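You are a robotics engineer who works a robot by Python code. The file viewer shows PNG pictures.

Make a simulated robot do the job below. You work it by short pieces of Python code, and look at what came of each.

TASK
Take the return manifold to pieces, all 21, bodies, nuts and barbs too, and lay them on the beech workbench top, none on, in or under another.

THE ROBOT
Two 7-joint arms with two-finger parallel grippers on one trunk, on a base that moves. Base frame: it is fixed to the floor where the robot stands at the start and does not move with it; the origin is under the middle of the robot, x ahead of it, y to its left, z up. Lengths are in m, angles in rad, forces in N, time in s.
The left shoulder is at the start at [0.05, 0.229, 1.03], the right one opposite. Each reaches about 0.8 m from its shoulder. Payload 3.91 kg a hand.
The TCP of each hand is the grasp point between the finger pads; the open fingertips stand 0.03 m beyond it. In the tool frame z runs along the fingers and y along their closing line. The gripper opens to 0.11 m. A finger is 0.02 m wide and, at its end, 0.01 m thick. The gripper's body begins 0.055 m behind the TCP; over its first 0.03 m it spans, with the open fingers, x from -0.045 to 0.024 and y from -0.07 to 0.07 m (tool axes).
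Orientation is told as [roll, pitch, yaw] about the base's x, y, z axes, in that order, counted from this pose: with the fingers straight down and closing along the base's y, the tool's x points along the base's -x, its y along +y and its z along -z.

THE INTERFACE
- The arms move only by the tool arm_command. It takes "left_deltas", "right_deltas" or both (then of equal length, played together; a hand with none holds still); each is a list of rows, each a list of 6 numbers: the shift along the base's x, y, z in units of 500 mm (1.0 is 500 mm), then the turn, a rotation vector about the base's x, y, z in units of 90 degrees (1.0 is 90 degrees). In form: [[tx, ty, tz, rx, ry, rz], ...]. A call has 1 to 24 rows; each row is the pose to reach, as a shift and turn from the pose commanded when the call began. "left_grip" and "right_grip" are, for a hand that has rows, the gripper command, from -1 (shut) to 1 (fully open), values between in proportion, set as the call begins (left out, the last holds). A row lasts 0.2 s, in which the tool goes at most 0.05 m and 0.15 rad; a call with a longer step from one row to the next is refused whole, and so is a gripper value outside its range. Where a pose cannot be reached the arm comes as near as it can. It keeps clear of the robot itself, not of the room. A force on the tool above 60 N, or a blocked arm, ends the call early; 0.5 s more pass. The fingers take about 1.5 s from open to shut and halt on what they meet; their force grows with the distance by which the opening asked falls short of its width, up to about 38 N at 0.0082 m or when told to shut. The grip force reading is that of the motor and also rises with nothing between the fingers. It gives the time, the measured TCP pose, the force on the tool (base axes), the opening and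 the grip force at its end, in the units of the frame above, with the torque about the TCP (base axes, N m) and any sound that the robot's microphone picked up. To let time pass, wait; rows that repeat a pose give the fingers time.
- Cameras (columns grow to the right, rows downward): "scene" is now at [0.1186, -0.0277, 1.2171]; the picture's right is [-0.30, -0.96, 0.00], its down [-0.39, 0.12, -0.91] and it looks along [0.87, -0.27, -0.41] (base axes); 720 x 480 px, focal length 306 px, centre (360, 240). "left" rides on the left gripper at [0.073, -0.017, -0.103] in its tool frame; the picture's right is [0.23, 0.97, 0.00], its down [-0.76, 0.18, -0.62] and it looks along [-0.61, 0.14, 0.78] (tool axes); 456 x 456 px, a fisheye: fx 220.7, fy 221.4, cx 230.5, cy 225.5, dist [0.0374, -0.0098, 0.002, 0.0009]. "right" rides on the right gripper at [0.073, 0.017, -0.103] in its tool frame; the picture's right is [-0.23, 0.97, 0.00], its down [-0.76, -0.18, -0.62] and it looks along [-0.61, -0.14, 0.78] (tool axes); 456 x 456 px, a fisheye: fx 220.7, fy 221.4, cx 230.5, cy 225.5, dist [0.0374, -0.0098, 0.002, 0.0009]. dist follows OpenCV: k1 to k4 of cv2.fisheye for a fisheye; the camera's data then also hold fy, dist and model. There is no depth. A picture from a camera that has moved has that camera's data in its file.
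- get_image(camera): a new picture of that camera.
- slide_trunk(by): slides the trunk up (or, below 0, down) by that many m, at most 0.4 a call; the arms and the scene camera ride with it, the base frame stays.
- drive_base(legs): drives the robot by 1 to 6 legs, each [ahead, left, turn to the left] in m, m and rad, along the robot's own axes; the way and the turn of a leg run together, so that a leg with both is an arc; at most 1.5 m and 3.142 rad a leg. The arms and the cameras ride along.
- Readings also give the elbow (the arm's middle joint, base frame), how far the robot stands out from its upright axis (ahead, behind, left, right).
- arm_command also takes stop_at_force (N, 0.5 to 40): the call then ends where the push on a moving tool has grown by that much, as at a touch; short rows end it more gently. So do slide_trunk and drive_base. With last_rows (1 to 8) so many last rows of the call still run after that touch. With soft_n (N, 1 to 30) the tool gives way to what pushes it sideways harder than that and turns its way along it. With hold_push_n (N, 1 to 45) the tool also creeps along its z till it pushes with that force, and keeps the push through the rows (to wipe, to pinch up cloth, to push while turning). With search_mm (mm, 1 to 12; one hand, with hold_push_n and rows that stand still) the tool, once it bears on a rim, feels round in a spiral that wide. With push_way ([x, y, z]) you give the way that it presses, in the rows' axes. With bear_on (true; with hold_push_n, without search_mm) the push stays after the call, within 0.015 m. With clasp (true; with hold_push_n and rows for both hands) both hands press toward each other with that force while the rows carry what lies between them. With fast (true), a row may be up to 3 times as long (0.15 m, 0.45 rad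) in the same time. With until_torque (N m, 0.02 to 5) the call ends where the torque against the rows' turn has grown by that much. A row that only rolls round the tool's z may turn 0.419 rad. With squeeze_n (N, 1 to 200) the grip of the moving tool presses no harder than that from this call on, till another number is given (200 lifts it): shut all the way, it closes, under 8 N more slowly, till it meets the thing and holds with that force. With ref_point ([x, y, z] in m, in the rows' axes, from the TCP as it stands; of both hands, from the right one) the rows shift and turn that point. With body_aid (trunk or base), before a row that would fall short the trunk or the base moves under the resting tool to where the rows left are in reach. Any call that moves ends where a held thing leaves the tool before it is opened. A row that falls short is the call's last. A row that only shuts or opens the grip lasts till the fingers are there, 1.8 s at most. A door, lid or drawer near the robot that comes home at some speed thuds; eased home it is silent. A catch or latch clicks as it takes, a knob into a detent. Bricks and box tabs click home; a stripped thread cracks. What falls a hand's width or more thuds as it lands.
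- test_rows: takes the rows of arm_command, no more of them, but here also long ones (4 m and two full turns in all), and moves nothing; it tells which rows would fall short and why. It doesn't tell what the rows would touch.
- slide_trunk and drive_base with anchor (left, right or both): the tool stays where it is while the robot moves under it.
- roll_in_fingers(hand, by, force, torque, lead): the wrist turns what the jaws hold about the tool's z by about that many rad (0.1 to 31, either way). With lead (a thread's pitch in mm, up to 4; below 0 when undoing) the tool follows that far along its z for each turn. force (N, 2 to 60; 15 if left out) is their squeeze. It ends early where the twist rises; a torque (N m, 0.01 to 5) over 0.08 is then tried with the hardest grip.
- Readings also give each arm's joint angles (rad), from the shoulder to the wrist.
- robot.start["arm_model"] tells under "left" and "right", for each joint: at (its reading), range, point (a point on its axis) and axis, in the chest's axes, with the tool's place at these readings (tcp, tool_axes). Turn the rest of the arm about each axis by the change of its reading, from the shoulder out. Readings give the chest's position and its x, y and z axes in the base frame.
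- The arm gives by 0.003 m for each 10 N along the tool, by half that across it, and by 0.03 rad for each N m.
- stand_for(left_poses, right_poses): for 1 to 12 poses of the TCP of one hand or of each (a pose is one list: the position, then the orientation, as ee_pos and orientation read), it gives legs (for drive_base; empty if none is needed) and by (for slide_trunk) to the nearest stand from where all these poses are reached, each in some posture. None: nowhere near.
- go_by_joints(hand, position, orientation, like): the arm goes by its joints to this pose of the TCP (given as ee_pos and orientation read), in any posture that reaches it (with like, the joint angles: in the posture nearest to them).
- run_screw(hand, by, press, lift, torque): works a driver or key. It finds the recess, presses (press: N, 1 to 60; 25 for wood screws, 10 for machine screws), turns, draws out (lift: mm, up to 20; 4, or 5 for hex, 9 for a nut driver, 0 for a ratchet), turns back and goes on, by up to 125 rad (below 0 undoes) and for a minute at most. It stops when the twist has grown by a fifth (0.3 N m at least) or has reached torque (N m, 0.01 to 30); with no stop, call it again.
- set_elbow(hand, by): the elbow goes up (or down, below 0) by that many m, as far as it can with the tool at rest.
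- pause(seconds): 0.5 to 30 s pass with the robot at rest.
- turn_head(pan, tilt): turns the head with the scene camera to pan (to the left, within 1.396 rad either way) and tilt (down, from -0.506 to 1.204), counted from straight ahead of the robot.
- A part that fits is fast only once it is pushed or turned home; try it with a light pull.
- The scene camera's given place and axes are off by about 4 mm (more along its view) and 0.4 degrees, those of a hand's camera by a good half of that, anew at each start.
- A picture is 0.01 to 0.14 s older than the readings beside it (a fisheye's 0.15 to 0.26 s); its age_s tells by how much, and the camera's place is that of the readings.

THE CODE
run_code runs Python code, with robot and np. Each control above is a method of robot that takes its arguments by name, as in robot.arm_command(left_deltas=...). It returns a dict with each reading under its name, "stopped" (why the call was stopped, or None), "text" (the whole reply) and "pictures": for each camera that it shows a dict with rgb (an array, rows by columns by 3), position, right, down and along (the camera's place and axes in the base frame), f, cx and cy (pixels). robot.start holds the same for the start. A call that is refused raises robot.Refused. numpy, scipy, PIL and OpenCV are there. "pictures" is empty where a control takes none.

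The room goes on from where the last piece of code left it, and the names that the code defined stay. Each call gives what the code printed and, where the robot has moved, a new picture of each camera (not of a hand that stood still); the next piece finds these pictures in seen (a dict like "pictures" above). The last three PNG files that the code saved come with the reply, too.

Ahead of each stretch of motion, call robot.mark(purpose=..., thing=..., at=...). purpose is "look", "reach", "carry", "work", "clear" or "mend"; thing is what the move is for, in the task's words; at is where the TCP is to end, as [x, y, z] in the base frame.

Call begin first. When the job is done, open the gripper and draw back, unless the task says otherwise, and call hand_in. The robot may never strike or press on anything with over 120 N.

Request:
begin()

```text
The code runs in /workdir/runs/start0.
clock: 0.0
left_ee_pos: [0.3761, 0.1786, 1.1512]
left_orientation: [0.0, -0.001, 0.0]
left_contact_force: [0.3, 0.6, -0.4]
left_ft_torque: [-0.01, 0.02, 0.03]
left_gripper_width: 0.1102
left_grip_force: 0.0
left_joint angles: [2.314, 0.668, -1.545, 1.595, -0.93, 2.011, -2.058]
left_elbow: [0.2382, 0.4032, 1.2043]
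right_ee_pos: [0.3967, -0.1265, 1.2015]
right_orientation: [0.002, 0.001, -0.002]
right_contact_force: [0.2, -0.2, -1.1]
right_ft_torque: [-0.04, 0.0, 0.05]
right_gripper_width: 0.1102
right_grip_force: 0.1
right_joint angles: [2.447, 0.431, -1.688, 1.293, -0.84, 2.011, -2.155]
right_elbow: [0.2367, -0.3388, 1.2504]
trunk travel left (down, up): [-0.25, 0.253]
robot x, y, heading: [0.0005, 0.0017, -0.0]
stands out: [0.444, 0.295, 0.468, 0.407]
chest position: [0.0008, 0.0001, 1.0297]
chest axes: [[1.0, 0.0, 0.0], [0.0, 1.0, 0.0], [0.0, 0.0, 1.0]]
head pan, tilt: [-0.3, 0.417]
at 0 s; pictures: scene, right, left
```

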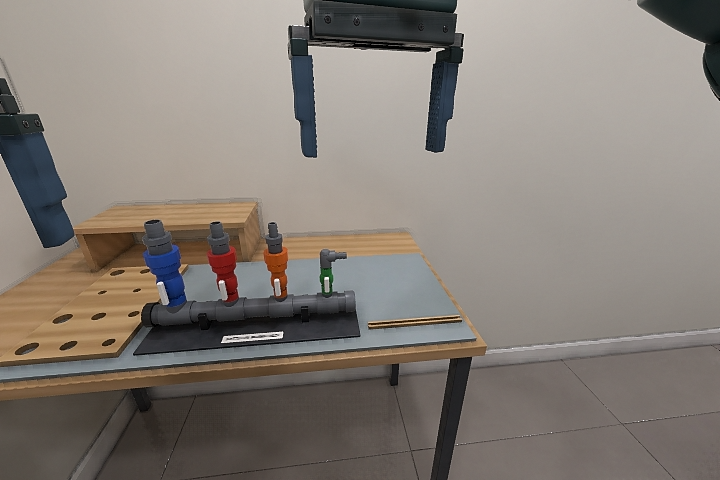

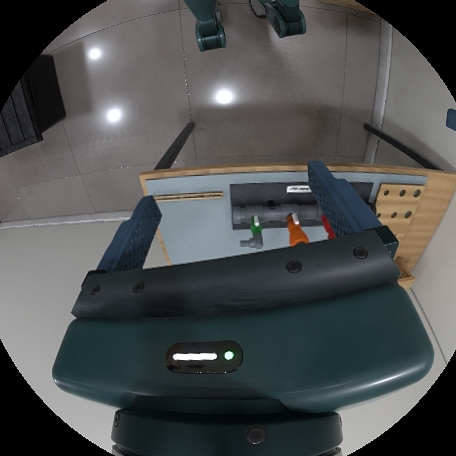

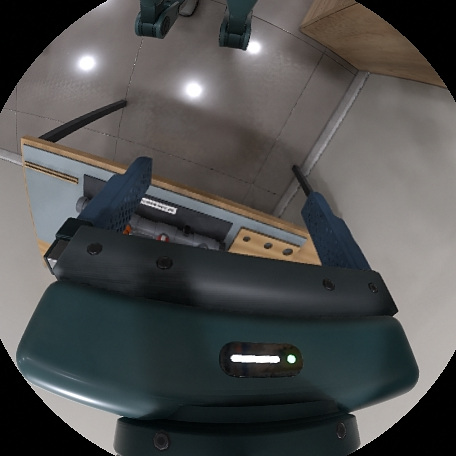

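```python
from PIL import Image
import cv2, json
print(robot.start.keys())
P=robot.start['pictures']
for k,v in P.items():
    print(k,{a:(b if a!='rgb' else b.shape) for a,b in v.items()})
def crop(pic,box,s,name):
    im=Image.fromarray(pic['rgb'] if isinstance(pic,dict) else pic).crop(box)
    im=im.resize((int(im.width*s),int(im.height*s)),Image.LANCZOS); im.save(name); return im
crop(P['scene'],(120,200,380,370),5,'a.png')
crop(P['scene'],(0,180,500,420),2.8,'b.png')
print(robot.start['text'])
print(robot.start['arm_model'])
```

```text
dict_keys(['stopped', 'text', 'clock', 'left_ee_pos', 'left_orientation', 'left_contact_force', 'left_ft_torque', 'left_gripper_width', 'left_grip_force', 'left_joint angles', 'left_elbow', 'right_ee_pos', 'right_orientation', 'right_contact_force', 'right_ft_torque', 'right_gripper_width', 'right_grip_force', 'right_joint angles', 'right_elbow', 'trunk travel left (down, up)', 'robot x, y, heading', 'stands out', 'chest position', 'chest axes', 'head pan, tilt', 'pictures', 'arm_model'])
scene {'position': array([ 0.1186, -0.0277,  1.2171]), 'right': array([-0.2956, -0.9553,  0.    ]), 'down': array([-0.3874,  0.1199, -0.9141]), 'along': array([ 0.8733, -0.2702, -0.4055]), 'f': 305.9, 'cx': 360.0, 'cy': 240.0, 'age_s': 0.095, 'rgb': (480, 720, 3)}
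right {'position': array([ 0.3226, -0.1095,  1.3033]), 'right': array([0.2291, 0.9734, 0.0021]), 'down': array([ 0.7609, -0.1804,  0.6233]), 'along': array([ 0.6071, -0.1412, -0.782 ]), 'f': 220.7, 'cx': 230.5, 'cy': 225.5, 'fy': 221.4, 'dist': array([ 0.0374, -0.0098,  0.002 ,  0.0009]), 'model': 'fisheye', 'age_s': 0.213, 'rgb': (456, 456, 3)}
left {'position': array([0.3044, 0.1597, 1.2559]), 'right': array([-0.2279,  0.9737, -0.0011]), 'down': array([0.7617, 0.179 , 0.6227]), 'along': array([ 0.6065,  0.1412, -0.7824]), 'f': 220.7, 'cx': 230.5, 'cy': 225.5, 'fy': 221.4, 'dist': array([ 0.0374, -0.0098,  0.002 ,  0.0009]), 'model': 'fisheye', 'age_s': 0.217, 'rgb': (456, 456, 3)}
clock: 0.0
left_ee_pos: [0.3761, 0.1786, 1.1512]
left_orientation: [0.0, -0.001, 0.0]
left_contact_force: [0.3, 0.6, -0.4]
left_ft_torque: [-0.01, 0.02, 0.03]
left_gripper_width: 0.1102
left_grip_force: 0.0
left_joint angles: [2.314, 0.668, -1.545, 1.595, -0.93, 2.011, -2.058]
left_elbow: [0.2382, 0.4032, 1.2043]
right_ee_pos: [0.3967, -0.1265, 1.2015]
right_orientation: [0.002, 0.001, -0.002]
right_contact_force: [0.2, -0.2, -1.1]
right_ft_torque: [-0.04, 0.0, 0.05]
right_gripper_width: 0.1102
right_grip_force: 0.1
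right_joint angles: [2.447, 0.431, -1.688, 1.293, -0.84, 2.011, -2.155]
right_elbow: [0.2367, -0.3388, 1.2504]
trunk travel left (down, up): [-0.25, 0.253]
robot x, y, heading: [0.0005, 0.0017, -0.0]
stands out: [0.444, 0.295, 0.468, 0.407]
chest position: [0.0008, 0.0001, 1.0297]
chest axes: [[1.0, 0.0, 0.0], [0.0, 1.0, 0.0], [0.0, 0.0, 1.0]]
head pan, tilt: [-0.3, 0.417]
{'left': {'at': [2.31466, 0.66776, -1.54427, 1.59523, -0.92939, 2.00992, -2.05792], 'range': [[-1.15192, 2.96706], [-0.40143, 2.56563], [-2.56563, 2.56563], [0.03491, 2.51327], [-2.86234, 2.86234], [-2.00713, 2.00713], [-3.00197, 3.00197]], 'point': [[0.05, 0.1646, 0.0], [0.05, 0.229, 0.0], [0.1037, 0.2866, 0.0494], [0.2379, 0.4053, 0.1736], [0.2903, 0.3405, 0.2253], [0.3766, 0.1773, 0.3121], [0.3767, 0.1773, 0.2571]], 'axis': [[0.0, -1.0, 0.0], [-0.6771, 0.0, 0.7359], [-0.5778, -0.6193, -0.5317], [0.689, -0.0208, -0.7245], [-0.4233, 0.7998, -0.4256], [0.8836, 0.4682, 0.001], [-0.0011, -0.0001, 1.0]], 'slides': [False, False, False, False, False, False, False], 'tcp': [0.3768, 0.1773, 0.1221], 'tool_axes': [[-1.0, -0.0002, -0.0011], [-0.0002, 1.0, 0.0001], [0.0011, 0.0001, -1.0]]}, 'right': {'at': [2.4473, 0.43162, -1.68773, 1.29364, -0.83863, 2.00992, -2.15513], 'range': [[-1.15192, 2.96706], [-0.40143, 2.56563], [-2.56563, 2.56563], [0.03491, 2.51327], [-2.86234, 2.86234], [-2.00713, 2.00713], [-3.00197, 3.00197]], 'point': [[0.05, -0.1646, 0.0], [0.05, -0.229, 0.0], [0.104, -0.2679, 0.0649], [0.2373, -0.3406, 0.2213], [0.2946, -0.2813, 0.2743], [0.3968, -0.1277, 0.3613], [0.3968, -0.1276, 0.3063]], 'axis': [[0.0, -1.0, 0.0], [0.7685, 0.0, -0.6398], [0.5812, -0.4183, 0.6981], [-0.7321, 0.106, 0.673], [0.5009, 0.7532, 0.4263], [-0.8327, 0.5537, 0.0003], [0.0005, 0.0012, -1.0]], 'slides': [False, False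, False, False, False, False, False], 'tcp': [0.3969, -0.1274, 0.1713], 'tool_axes': [[-1.0, 0.0024, -0.0005], [0.0024, 1.0, 0.0012], [0.0005, 0.0012, -1.0]]}}
at 0 s; pictures: a.png, b.png
```

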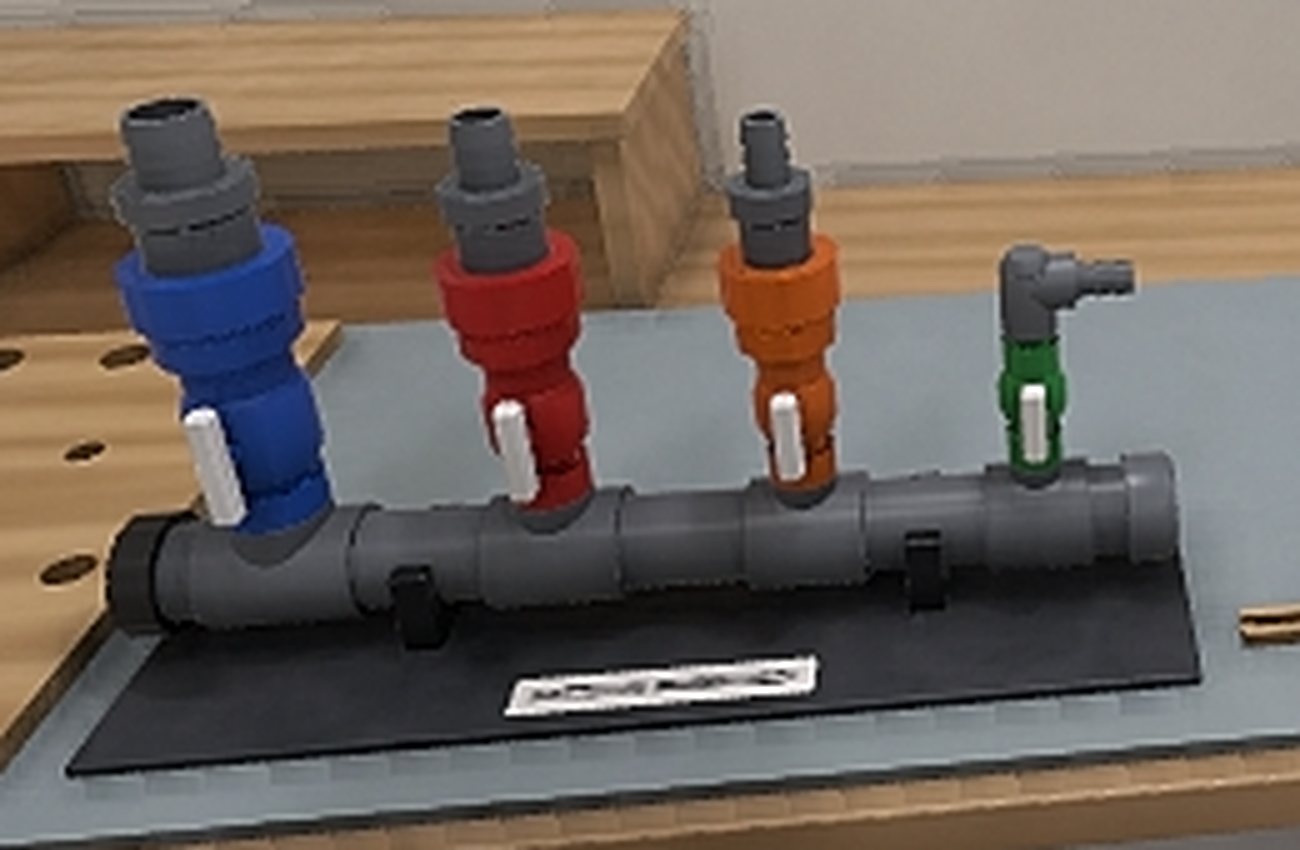

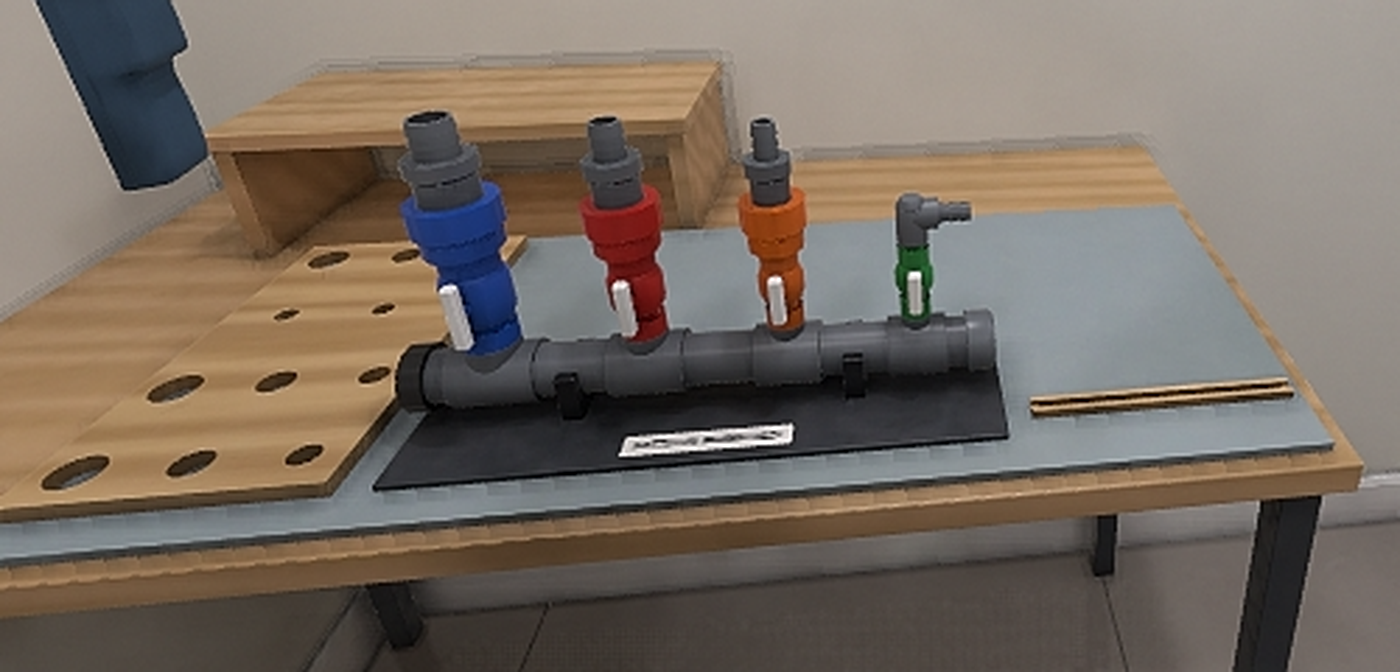

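```python
from scipy.spatial.transform import Rotation as Rot
from scipy.optimize import least_squares
np.set_printoptions(precision=4,suppress=True,linewidth=150)
def ray(pic,u,v):
    if pic.get('model')=='fisheye':
        x=(u-pic['cx'])/pic['f']; y=(v-pic['cy'])/pic['fy']; rd=np.hypot(x,y); k=pic['dist']; th=rd
        for _ in range(20):
            t2=th*th
            th-= (th*(1+k[0]*t2+k[1]*t2**2+k[2]*t2**3+k[3]*t2**4)-rd)/(1+3*k[0]*t2+5*k[1]*t2**2+7*k[2]*t2**3+9*k[3]*t2**4)
        s=np.sin(th)/max(rd,1e-9); d=np.array([x*s,y*s,np.cos(th)])
    else:
        d=np.array([(u-pic['cx'])/pic['f'],(v-pic['cy'])/pic['f'],1.])
    w=d[0]*pic['right']+d[1]*pic['down']+d[2]*pic['along']
    return np.array(pic['position']),w/np.linalg.norm(w)
def proj(pic,p):
    q=np.asarray(p,float)-pic['position']; x=q@pic['right']; y=q@pic['down']; z=q@pic['along']
    if pic.get('model')=='fisheye':
        r=np.hypot(x,y); th=np.arctan2(r,z); k=pic['dist']; t2=th*th
        rd=th*(1+k[0]*t2+k[1]*t2**2+k[2]*t2**3+k[3]*t2**4); s=rd/np.maximum(r,1e-9)
        return np.stack([pic['cx']+pic['f']*x*s,pic['cy']+pic['fy']*y*s],-1)
    return np.stack([pic['cx']+pic['f']*x/z,pic['cy']+pic['f']*y/z],-1)
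def onplane(pic,u,v,val,ax=2):
    o,d=ray(pic,u,v); return o+d*(val-o[ax])/d[ax]
def tri(*obs):
    A=np.zeros((3,3)); b=np.zeros(3)
    for pic,u,v in obs:
        o,d=ray(pic,u,v); M=np.eye(3)-np.outer(d,d); A+=M; b+=M@o
    p=np.linalg.solve(A,b)
    return p,[np.round(proj(pic,p)-[u,v],1).tolist() for pic,u,v in obs]
from PIL import ImageDraw
def zoom(pic,box,s,name,pts=None,grid=10,gain=1.0,gamma=1.0):
    a=pic['rgb'] if isinstance(pic,dict) else pic
    if gain!=1 or gamma!=1: a=np.clip(255*((a/255.)**gamma)*gain,0,255).astype(np.uint8)
    im=Image.fromarray(a).crop(box); im=im.resize((int(im.width*s),int(im.height*s)),Image.BICUBIC)
    d=ImageDraw.Draw(im)
    if grid:
        for u in range((box[0]//grid+1)*grid,box[2],grid):
            X=(u-box[0]+.5)*s; d.line([X,0,X,6],fill=(255,255,0)); d.text((X+1,6),str(u),fill=(255,255,0))
        for v in range((box[1]//grid+1)*grid,box[3],grid):
            Y=(v-box[1]+.5)*s; d.line([0,Y,6,Y],fill=(255,255,0)); d.text((8,Y-5),str(v),fill=(255,255,0))
    if pts is not None:
        for q in pts:
            q=np.asarray(q,float)
            uv=proj(pic,q) if q.shape[-1]==3 else q
            for u,v in np.atleast_2d(uv):
                X=(u-box[0]+.5)*s;Y=(v-box[1]+.5)*s; d.ellipse([X-1.2,Y-1.2,X+1.2,Y+1.2],fill=(255,0,255))
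    im.save(name); return im
zoom(P['right'],(130,150,456,300),4.2,'a.png',grid=20)
zoom(P['left'],(10,120,330,290),4.2,'b.png',grid=20)
S0=P['scene']
print(tri((S0,486,347),(P['right'],140,174),(P['left'],21,138)))
print(tri((S0,360,336),(P['right'],230,184),(P['left'],84,175)))
print(tri((S0,133,354),(P['right'],373,183),(P['left'],233,223)))
```

```text
(array([ 0.5037, -0.412 ,  0.7679]), [[-1.5, -1.1], [-1.0, 0.4], [0.6, -1.1]])
(array([ 0.5919, -0.1734,  0.7819]), [[-0.3, -0.3], [-0.1, 0.5], [0.1, -0.7]])
(array([0.6658, 0.2495, 0.783 ]), [[1.6, 1.2], [0.9, -0.6], [-0.4, 1.3]])
at 0 s; pictures: a.png, b.png
```

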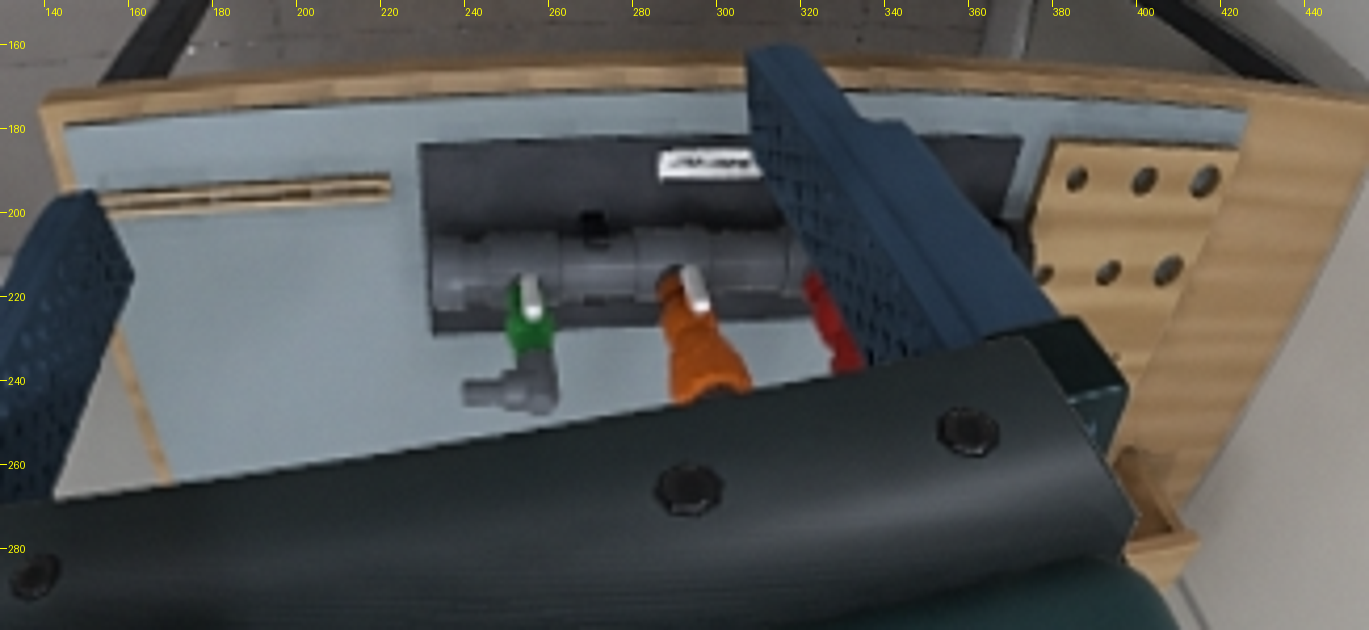

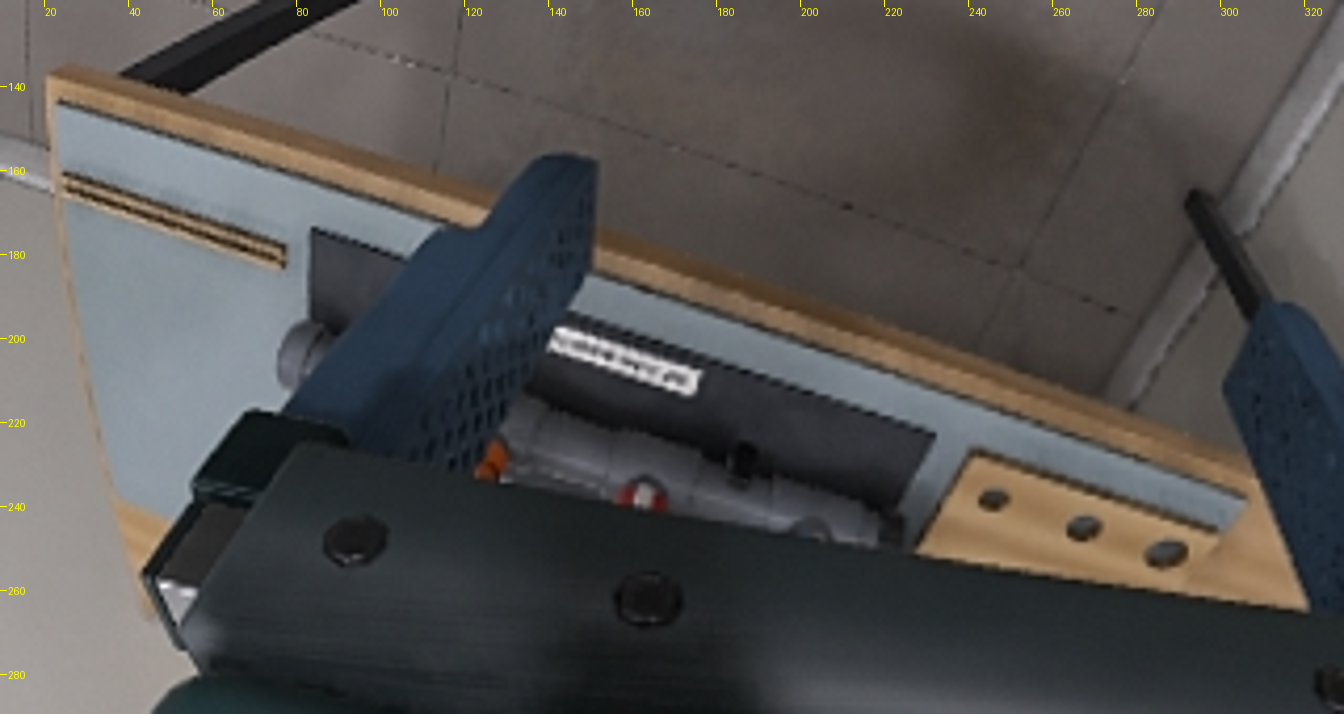

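```python
robot.mark(purpose="look",thing="beech workbench top",at=list(robot.start['right_ee_pos']))
r=robot.turn_head(pan=0.3,tilt=0.55)
print(r['text'])
S1=r['pictures'].get('scene') or robot.get_image(camera='scene')['pictures']['scene']
zoom(S1,(0,100,620,400),2.3,'a.png',grid=20)
```

```text
clock: 1.4
left_ee_pos: [0.3761, 0.1786, 1.1512]
left_orientation: [0.0, -0.001, 0.0]
left_contact_force: [-1.0, 0.0, 0.1]
left_ft_torque: [0.01, -0.01, 0.03]
left_gripper_width: 0.1102
left_grip_force: 0.1
left_joint angles: [2.314, 0.668, -1.545, 1.595, -0.93, 2.011, -2.058]
left_elbow: [0.2382, 0.4032, 1.2043]
right_ee_pos: [0.3967, -0.1265, 1.2015]
right_orientation: [0.002, 0.001, -0.002]
right_contact_force: [-0.4, -0.2, 0.4]
right_ft_torque: [-0.06, 0.02, 0.01]
right_gripper_width: 0.1102
right_grip_force: 0.0
right_joint angles: [2.447, 0.431, -1.688, 1.293, -0.838, 2.011, -2.155]
right_elbow: [0.2367, -0.3388, 1.2504]
trunk travel left (down, up): [-0.25, 0.253]
robot x, y, heading: [0.0005, 0.0017, -0.0]
stands out: [0.444, 0.295, 0.468, 0.407]
chest position: [0.0008, 0.0001, 1.0297]
chest axes: [[1.0, 0.0, 0.0], [0.0, 1.0, 0.0], [0.0, 0.0, 1.0]]
head pan, tilt: [0.298, 0.55]
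at 1 s; pictures: scene, a.png
```

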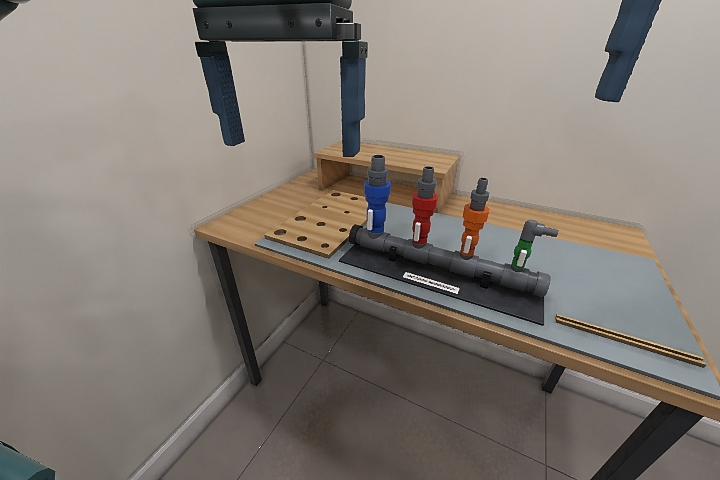

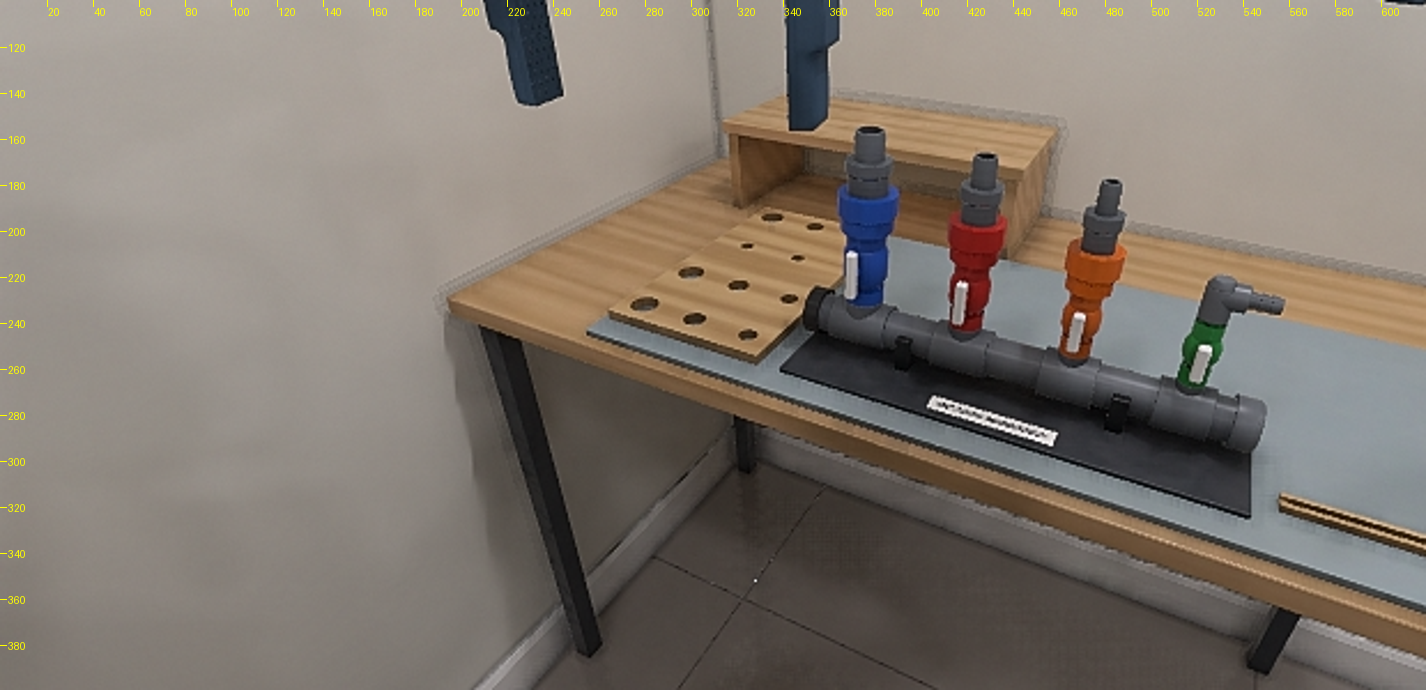

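```python
a=onplane(S1,195,229,0.777); b=onplane(S0,486,346,0.777); print(a,b,np.degrees(np.arctan2(a[0]-b[0],a[1]-b[1])))
TH=-np.arctan2(a[0]-b[0],a[1]-b[1])
def plan(pic,z,xr,yr,res,name,th=None,grid=0.05,pts=None):
    th=TH if th is None else th
    R=Rot.from_euler('z',th).as_matrix()
    xs=np.arange(xr[1],xr[0],-res); ys=np.arange(yr[1],yr[0],-res)
    X,Y=np.meshgrid(xs,ys,indexing='ij')
    W=np.stack([X,Y,np.full_like(X,z)],-1)@R.T
    uv=proj(pic,W).astype(np.float32)
    im=cv2.remap(pic['rgb'],uv[...,0],uv[...,1],cv2.INTER_CUBIC)
    im=Image.fromarray(im); d=ImageDraw.Draw(im)
    for x in np.arange(np.ceil(xr[0]/grid)*grid,xr[1],grid):
        V=(xr[1]-x)/res; d.line([0,V,8,V],fill=(255,255,0)); d.text((10,V-5),'%.3f'%x,fill=(255,255,0))
        for y in np.arange(np.ceil(yr[0]/grid)*grid,yr[1],grid):
            U=(yr[1]-y)/res; d.point([U,V],fill=(255,255,0)); d.line([U-1,V,U+1,V],fill=(255,255,0))
    for y in np.arange(np.ceil(yr[0]/grid)*grid,yr[1],grid):
        U=(yr[1]-y)/res; d.line([U,0,U,8],fill=(255,255,0)); d.text((U-12,10),'%.3f'%y,fill=(255,255,0))
    if pts is not None:
        for p in pts:
            U=(yr[1]-p[1])/res;V=(xr[1]-p[0])/res; d.ellipse([U-2,V-2,U+2,V+2],fill=(255,0,255))
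    im.save(name); return im
plan(S1,0.777,(0.5,1.35),(-0.4,1.0),0.001,'a.png');plan(S0,0.777,(0.5,1.35),(-0.4,1.0),0.001,'b.png')
zoom(S1,(335,145,565,305),6,'c.png')
```

```text
[0.7017 0.6973 0.777 ] [ 0.4947 -0.4068  0.777 ] 10.615421858523225
at 1 s; pictures: a.png, b.png, c.png
```

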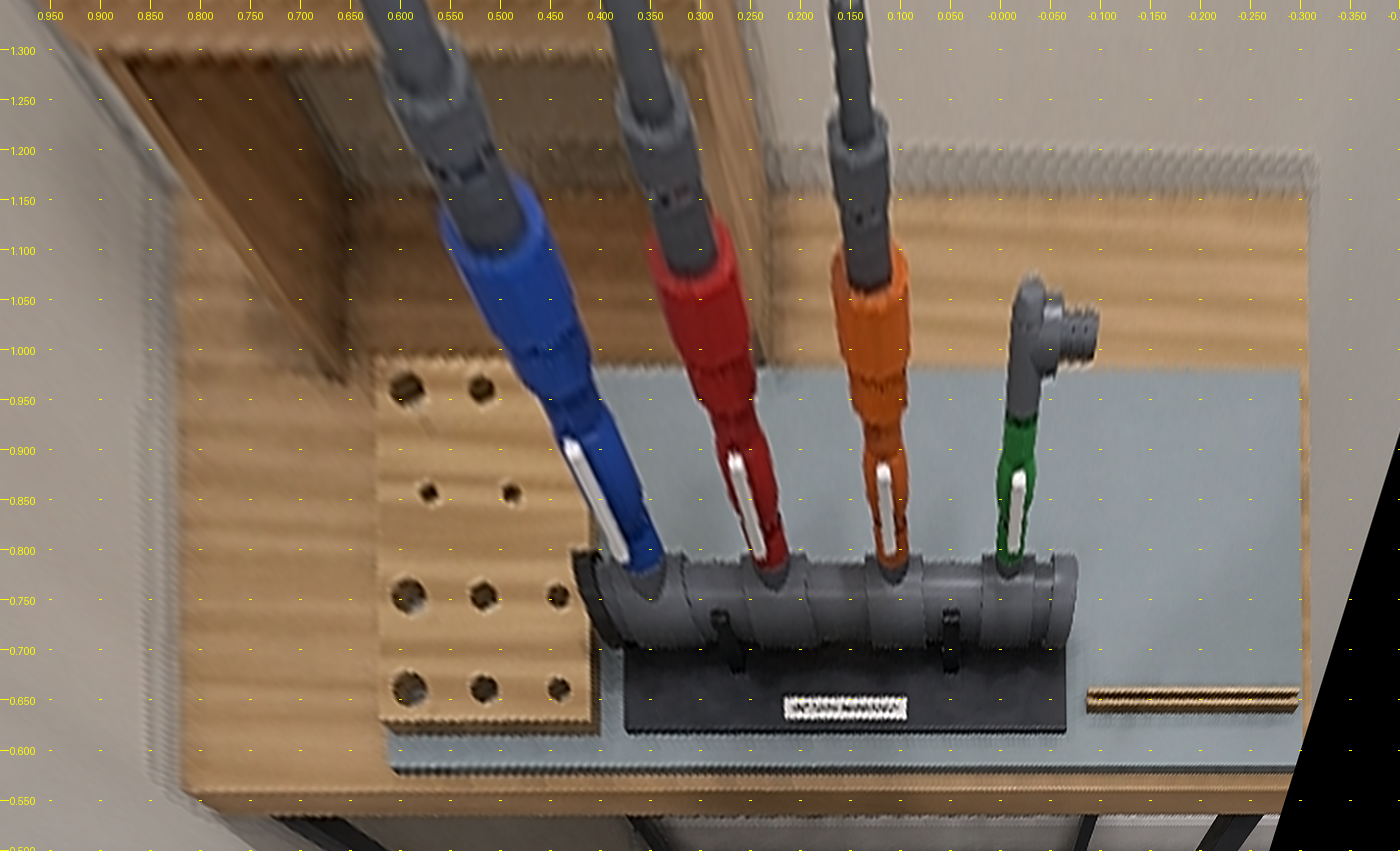

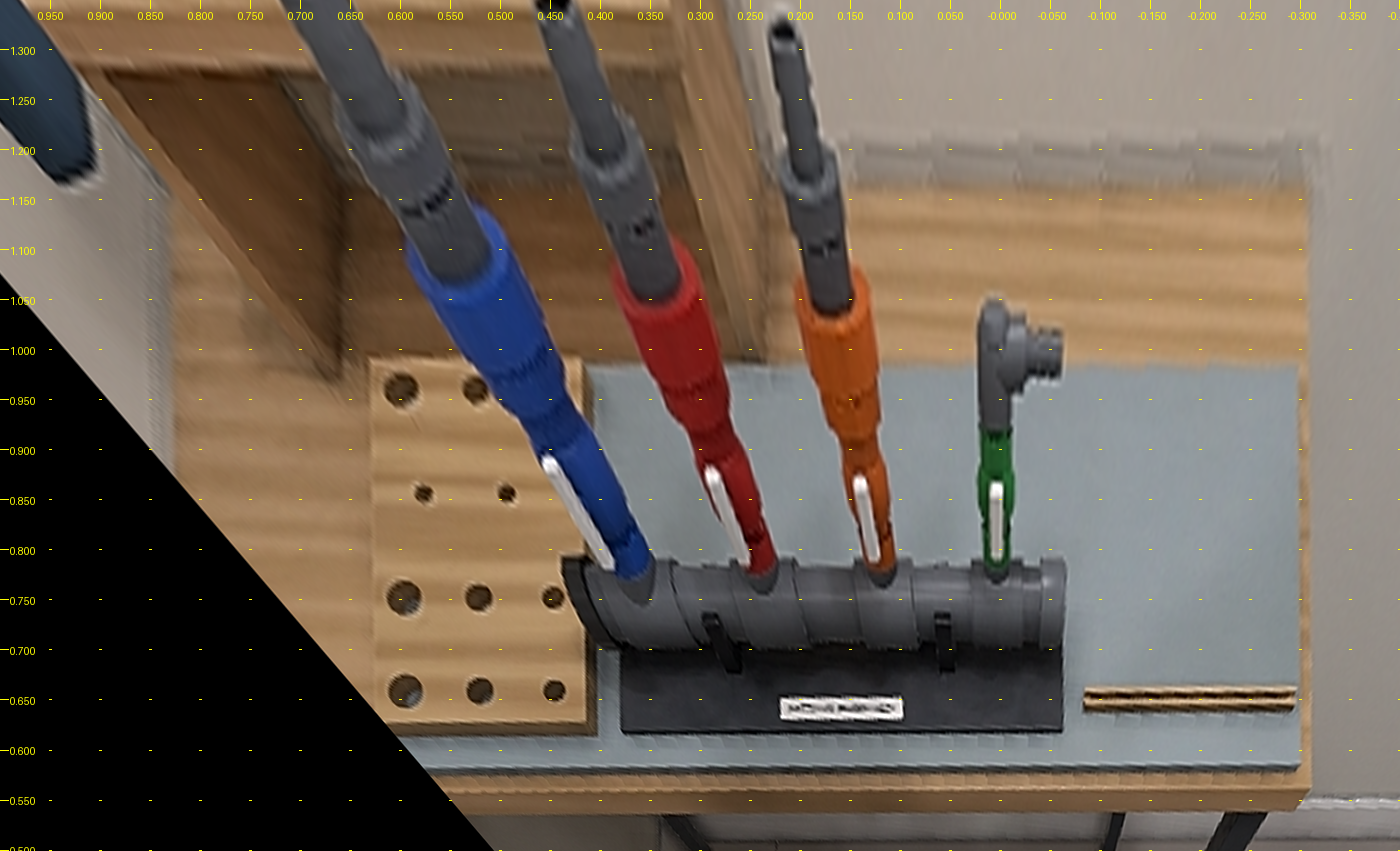

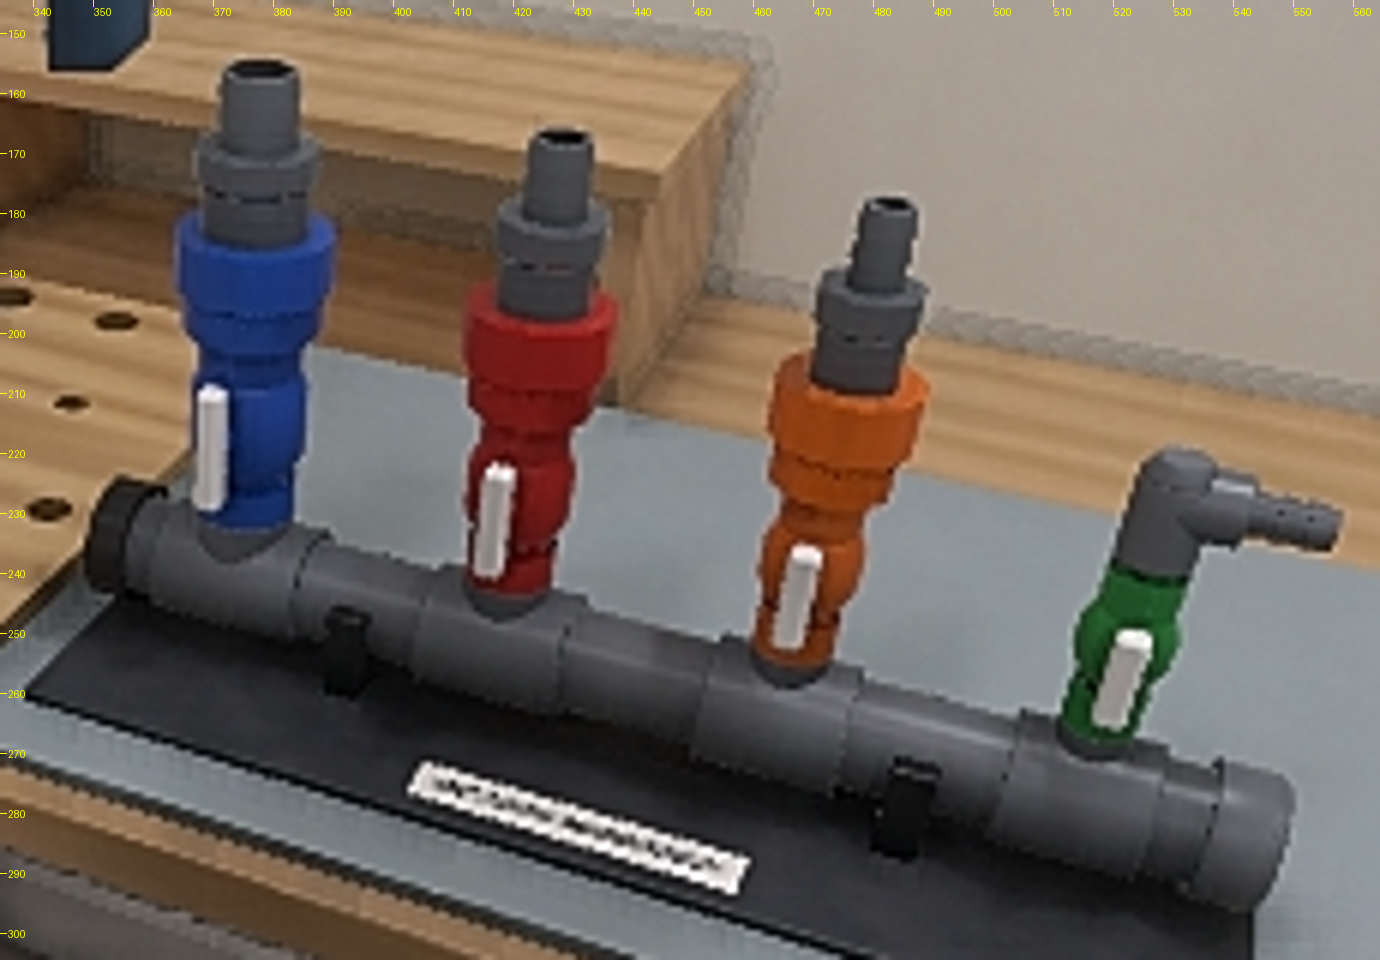

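```python
zoom(P['right'],(140,0,360,90),6,'a.png',gamma=0.6);zoom(P['left'],(90,0,310,90),6,'b.png',gamma=0.6)
print(tri((P['right'],211,49),(P['left'],152,36)))
print(tri((P['right'],291,35),(P['left'],234,47)))
Rb=Rot.from_euler('z',TH).as_matrix()
def toB(p): return Rb.T@np.asarray(p,float)
def toW(p): return Rb@np.asarray(p,float)
for n,o in dict(blue=((154.5,222),(377.5,156)),red=((215.5,223),(428,167)),orange=((272.5,223.5),(483,178))).items():
    p,e=tri((S0,*o[0]),(S1,*o[1])); print(n,toB(p),e)
p,e=tri((S0,346,255.5),(S1,557,233),(P['right'],240,243)); print(toB(p),e)
p,e=tri((S0,326,283),(S1,523,250),(P['right'],256.5,224)); print(toB(p),e)
p,e=tri((S0,277,280),(S1,468.5,236),(P['right'],296.5,222.5)); print(toB(p),e)
```

```text
(array([ 0.2046, -0.155 ,  0.3796]), [[-0.2, -0.5], [-0.1, 0.5]])
(array([0.2058, 0.1475, 0.3973]), [[-0.2, -0.8], [-0.2, 0.8]])
blue [0.7015 0.3166 1.0157] [[-0.2, -0.4], [0.0, 0.3]]
red [0.6761 0.1985 1.0175] [[-0.0, -0.1], [0.0, 0.1]]
orange [0.6761 0.0967 1.0125] [[-0.1, -0.3], [0.0, 0.3]]
[ 0.6838 -0.0419  0.9331] [[0.3, -0.2], [-0.7, -0.2], [-0.2, -0.2]]
[0.6654 0.001  0.8882] [[0.5, -3.0], [-1.1, 2.8], [0.4, -0.3]]
[0.6576 0.0972 0.9001] [[0.4, -0.2], [0.5, 0.7], [0.8, 0.3]]
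at 1 s; pictures: a.png, b.png
```

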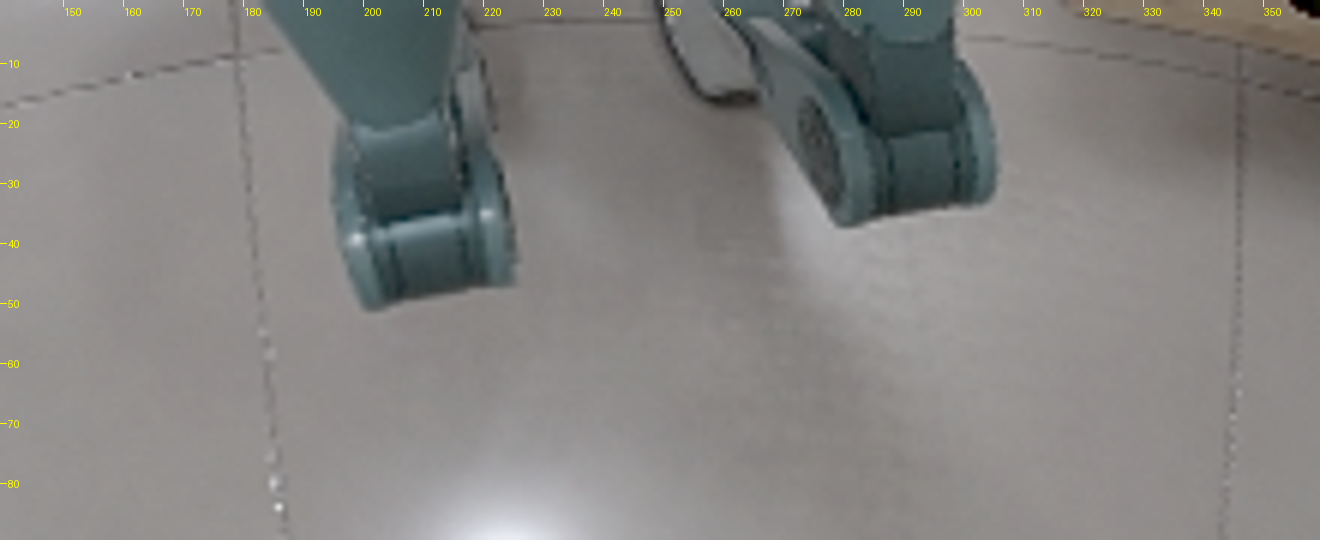

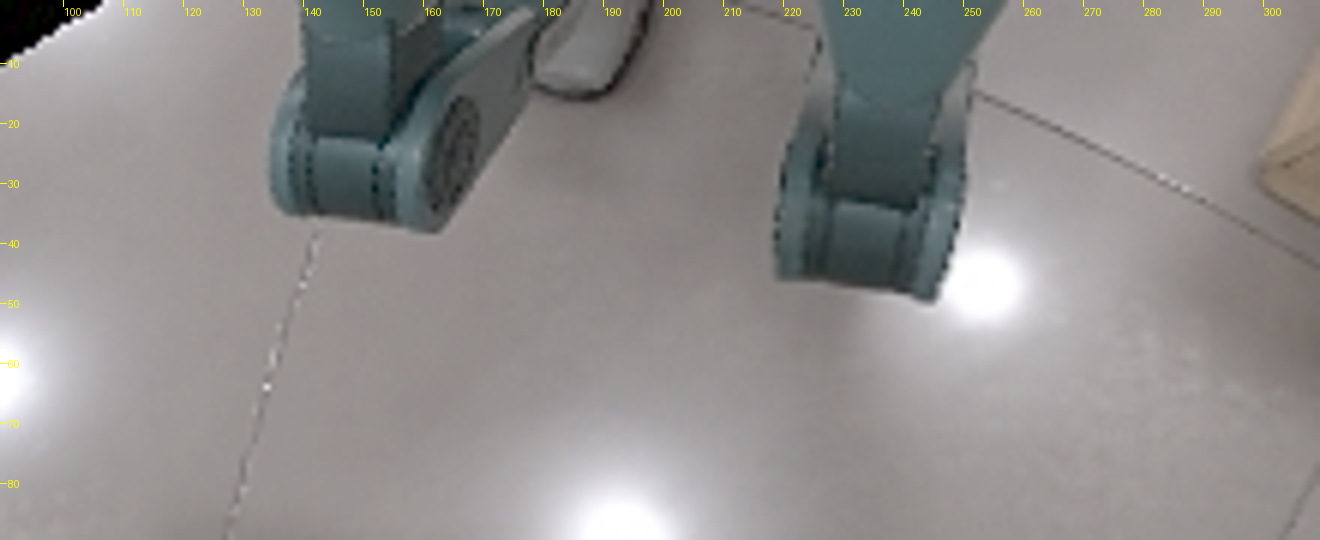

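```python
zoom(P['left'],(270,0,456,130),6,'a.png',gamma=0.7)
for uv in [(299,29),(355,68),(440,88)]: print(uv,toB(onplane(P['left'],*uv,0.0)))
AM=robot.start['arm_model']
def fk(hand,q,full=False):
    m=AM[hand]; T=np.eye(4); pts=[]; axs=[]
    for i in range(7):
        p=np.array(m['point'][i]); a=np.array(m['axis'][i]); a=a/np.linalg.norm(a)
        pts.append(T[:3,:3]@p+T[:3,3]); axs.append(T[:3,:3]@a)
        R=Rot.from_rotvec(a*(q[i]-m['at'][i])).as_matrix(); M=np.eye(4); M[:3,:3]=R; M[:3,3]=p-R@p; T=T@M
    tcp=T[:3,:3]@np.array(m['tcp'])+T[:3,3]; Rt=T[:3,:3]@np.array(m['tool_axes']).T
    return (tcp,Rt,np.array(pts),np.array(axs)) if full else (tcp,Rt)
for h in ['left','right']:
    t,R,p,a=fk(h,robot.start[h+'_joint angles'],True); print(t,R,p, np.linalg.norm(p[3]-p[1]),np.linalg.norm(p[5]-p[3]),np.linalg.norm(t-p[5]))
t,R,p,a=fk('left',[0,0,0,0.035,0,0,0],True); print(t,R,p,a)
```

```text
(299, 29) [-0.1225  0.4199  0.    ]
(355, 68) [-0.1156  0.7982  0.    ]
(440, 88) [-0.4643  1.4295  0.    ]
[0.377  0.1777 0.1218] [[-1.     -0.0011 -0.    ]
 [-0.0011  1.      0.0014]
 [ 0.      0.0014 -1.    ]] [[0.05   0.1646 0.    ]
 [0.05   0.229  0.    ]
 [0.1037 0.2866 0.0494]
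 [0.238  0.4054 0.1734]
 [0.2905 0.3406 0.2251]
 [0.377  0.1774 0.3118]
 [0.3771 0.1775 0.2568]] 0.3106848247081984 0.30067247882567305 0.1900001052627919
[ 0.3971 -0.1276  0.1712] [[-1.      0.0033  0.0006]
 [ 0.0033  1.     -0.0006]
 [-0.0006 -0.0006 -1.    ]] [[ 0.05   -0.1646  0.    ]
 [ 0.05   -0.229   0.    ]
 [ 0.104  -0.2678  0.0649]
 [ 0.2374 -0.3404  0.2213]
 [ 0.2947 -0.2811  0.2743]
 [ 0.397  -0.1275  0.3612]
 [ 0.397  -0.1275  0.3062]] 0.31065984574610794 0.30061047832592497 0.1900002631562414
[ 0.0672  0.2291 -0.8005] [[-0.9994 -0.0001  0.0351]
 [-0.0001  1.      0.0001]
 [-0.0351  0.0001 -0.9994]] [[ 0.05    0.1646  0.    ]
 [ 0.05    0.229   0.    ]
 [ 0.05    0.229  -0.093 ]
 [ 0.07    0.229  -0.31  ]
 [ 0.0534  0.2291 -0.4067]
 [ 0.0606  0.2291 -0.6106]
 [ 0.0625  0.2291 -0.6655]] [[ 0.     -1.      0.    ]
 [ 1.      0.     -0.0001]
 [ 0.     -0.0001  1.    ]
 [ 0.     -1.     -0.0001]
 [-0.035  -0.0001  0.9994]
 [ 0.     -1.     -0.0001]
 [-0.0351 -0.0001  0.9994]]
at 1 s; pictures: a.png
```

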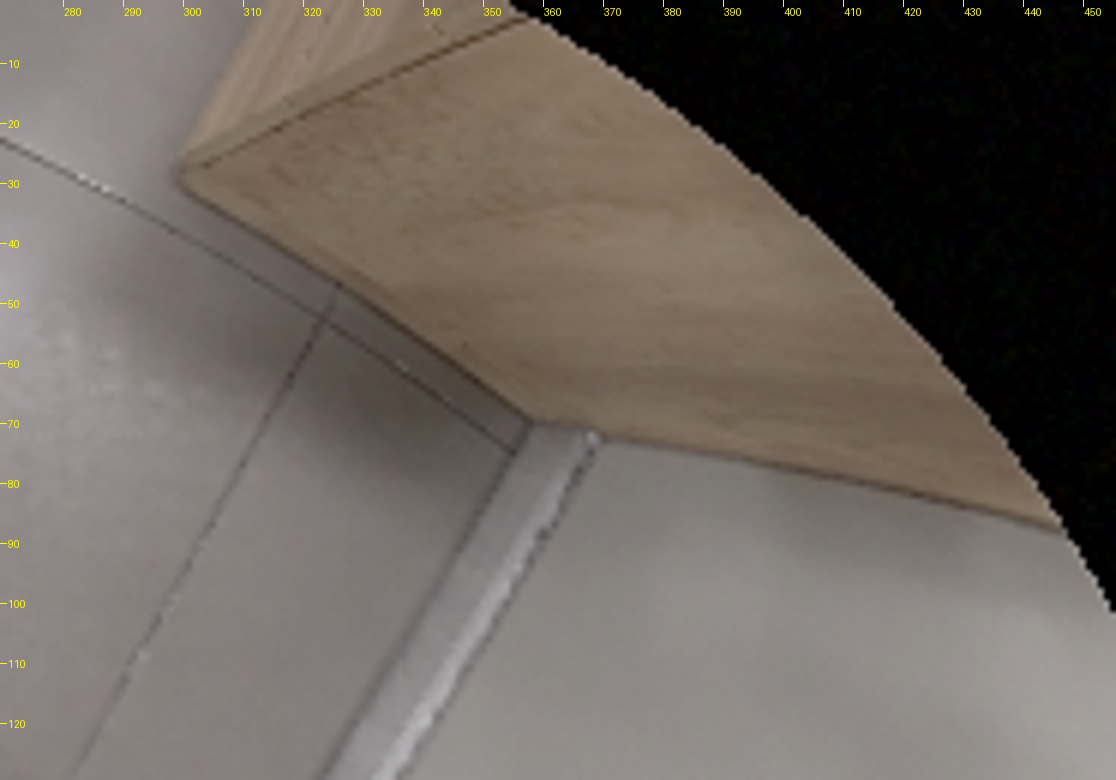

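```python
def leg_to(r,xb,yb,head=None):
    x,y,h=r['robot x, y, heading']; head=TH if head is None else head
    d=toW([xb,yb,0])[:2]-[x,y]; c,s=np.cos(h),np.sin(h); d=np.array([c*d[0]+s*d[1],-s*d[0]+c*d[1]]); t=head-h
    if abs(t)>1e-3:
        A=np.array([[np.sin(t),-(1-np.cos(t))],[1-np.cos(t),np.sin(t)]])/t; d=np.linalg.solve(A,d)
    return [float(d[0]),float(d[1]),float(t)]
L=leg_to(r,0.29,0.16); print(L)
robot.mark(purpose="reach",thing="return manifold",at=list(toW([0.67,0.34,1.15])))
r=robot.drive_base(legs=[L]); print(r['text'])
r=robot.turn_head(pan=0.0,tilt=0.8)
S2=r['pictures'].get('scene') or robot.get_image(camera='scene')['pictures']['scene']
print(toB([*r['robot x, y, heading'][:2],0]),toB(S2['position']))
```

```text
[0.3036508075306555, 0.1309358596243598, -0.18527406291940596]
clock: 3.8
left_ee_pos: [0.7166, 0.2049, 1.1521]
left_orientation: [0.001, -0.001, -0.185]
left_contact_force: [-0.2, -1.3, 0.2]
left_ft_torque: [-0.01, 0.03, -0.02]
left_gripper_width: 0.1102
left_grip_force: 0.1
left_joint angles: [2.314, 0.668, -1.545, 1.595, -0.93, 2.011, -2.058]
left_elbow: [0.623, 0.4544, 1.205]
right_ee_pos: [0.6801, -0.0994, 1.2011]
right_orientation: [0.001, 0.0, -0.188]
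right_contact_force: [-0.2, 0.5, -0.2]
right_ft_torque: [0.05, 0.0, 0.01]
right_gripper_width: 0.1102
right_grip_force: 0.1
right_joint angles: [2.447, 0.431, -1.688, 1.293, -0.838, 2.011, -2.155]
right_elbow: [0.4835, -0.2758, 1.2522]
trunk travel left (down, up): [-0.25, 0.253]
robot x, y, heading: [0.3128, 0.1004, -0.187]
stands out: [0.444, 0.295, 0.468, 0.407]
chest position: [0.3143, 0.1008, 1.0301]
chest axes: [[0.9829, -0.1842, -0.0001], [0.1842, 0.9829, -0.0002], [0.0002, 0.0001, 1.0]]
head pan, tilt: [0.298, 0.55]
[0.2894 0.1565 0.    ] [0.4012 0.1565 1.1834]
at 5 s; pictures: scene, right, left
```

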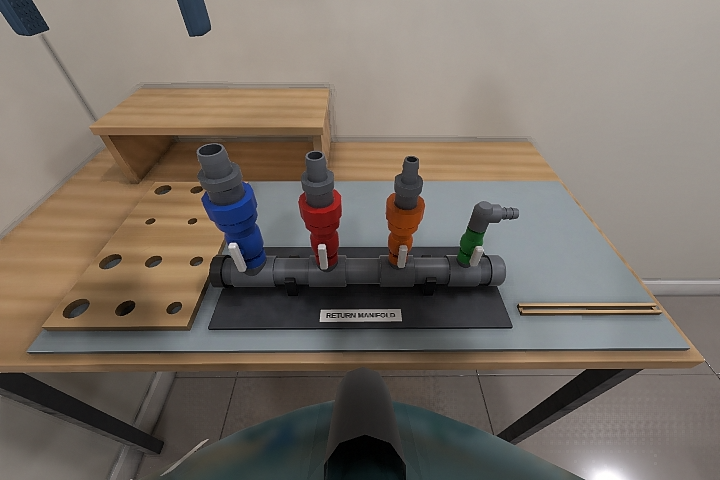

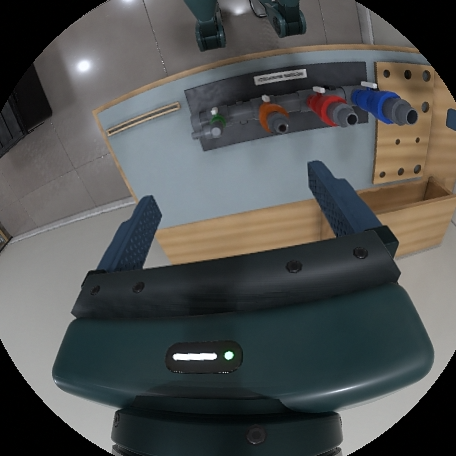

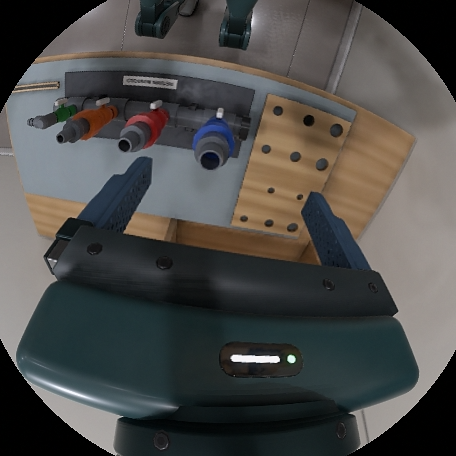

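```python
L2=seen['left'];R2=seen['right'];S2=seen['scene']
zoom(S2,(185,135,365,305),7,'a.png',gamma=0.8)
zoom(S2,(355,135,535,305),7,'b.png',gamma=0.8)
zoom(L2,(10,60,350,240),4,'c.png',gamma=0.8,grid=20)
```

```text
at 5 s; pictures: a.png, b.png, c.png
```

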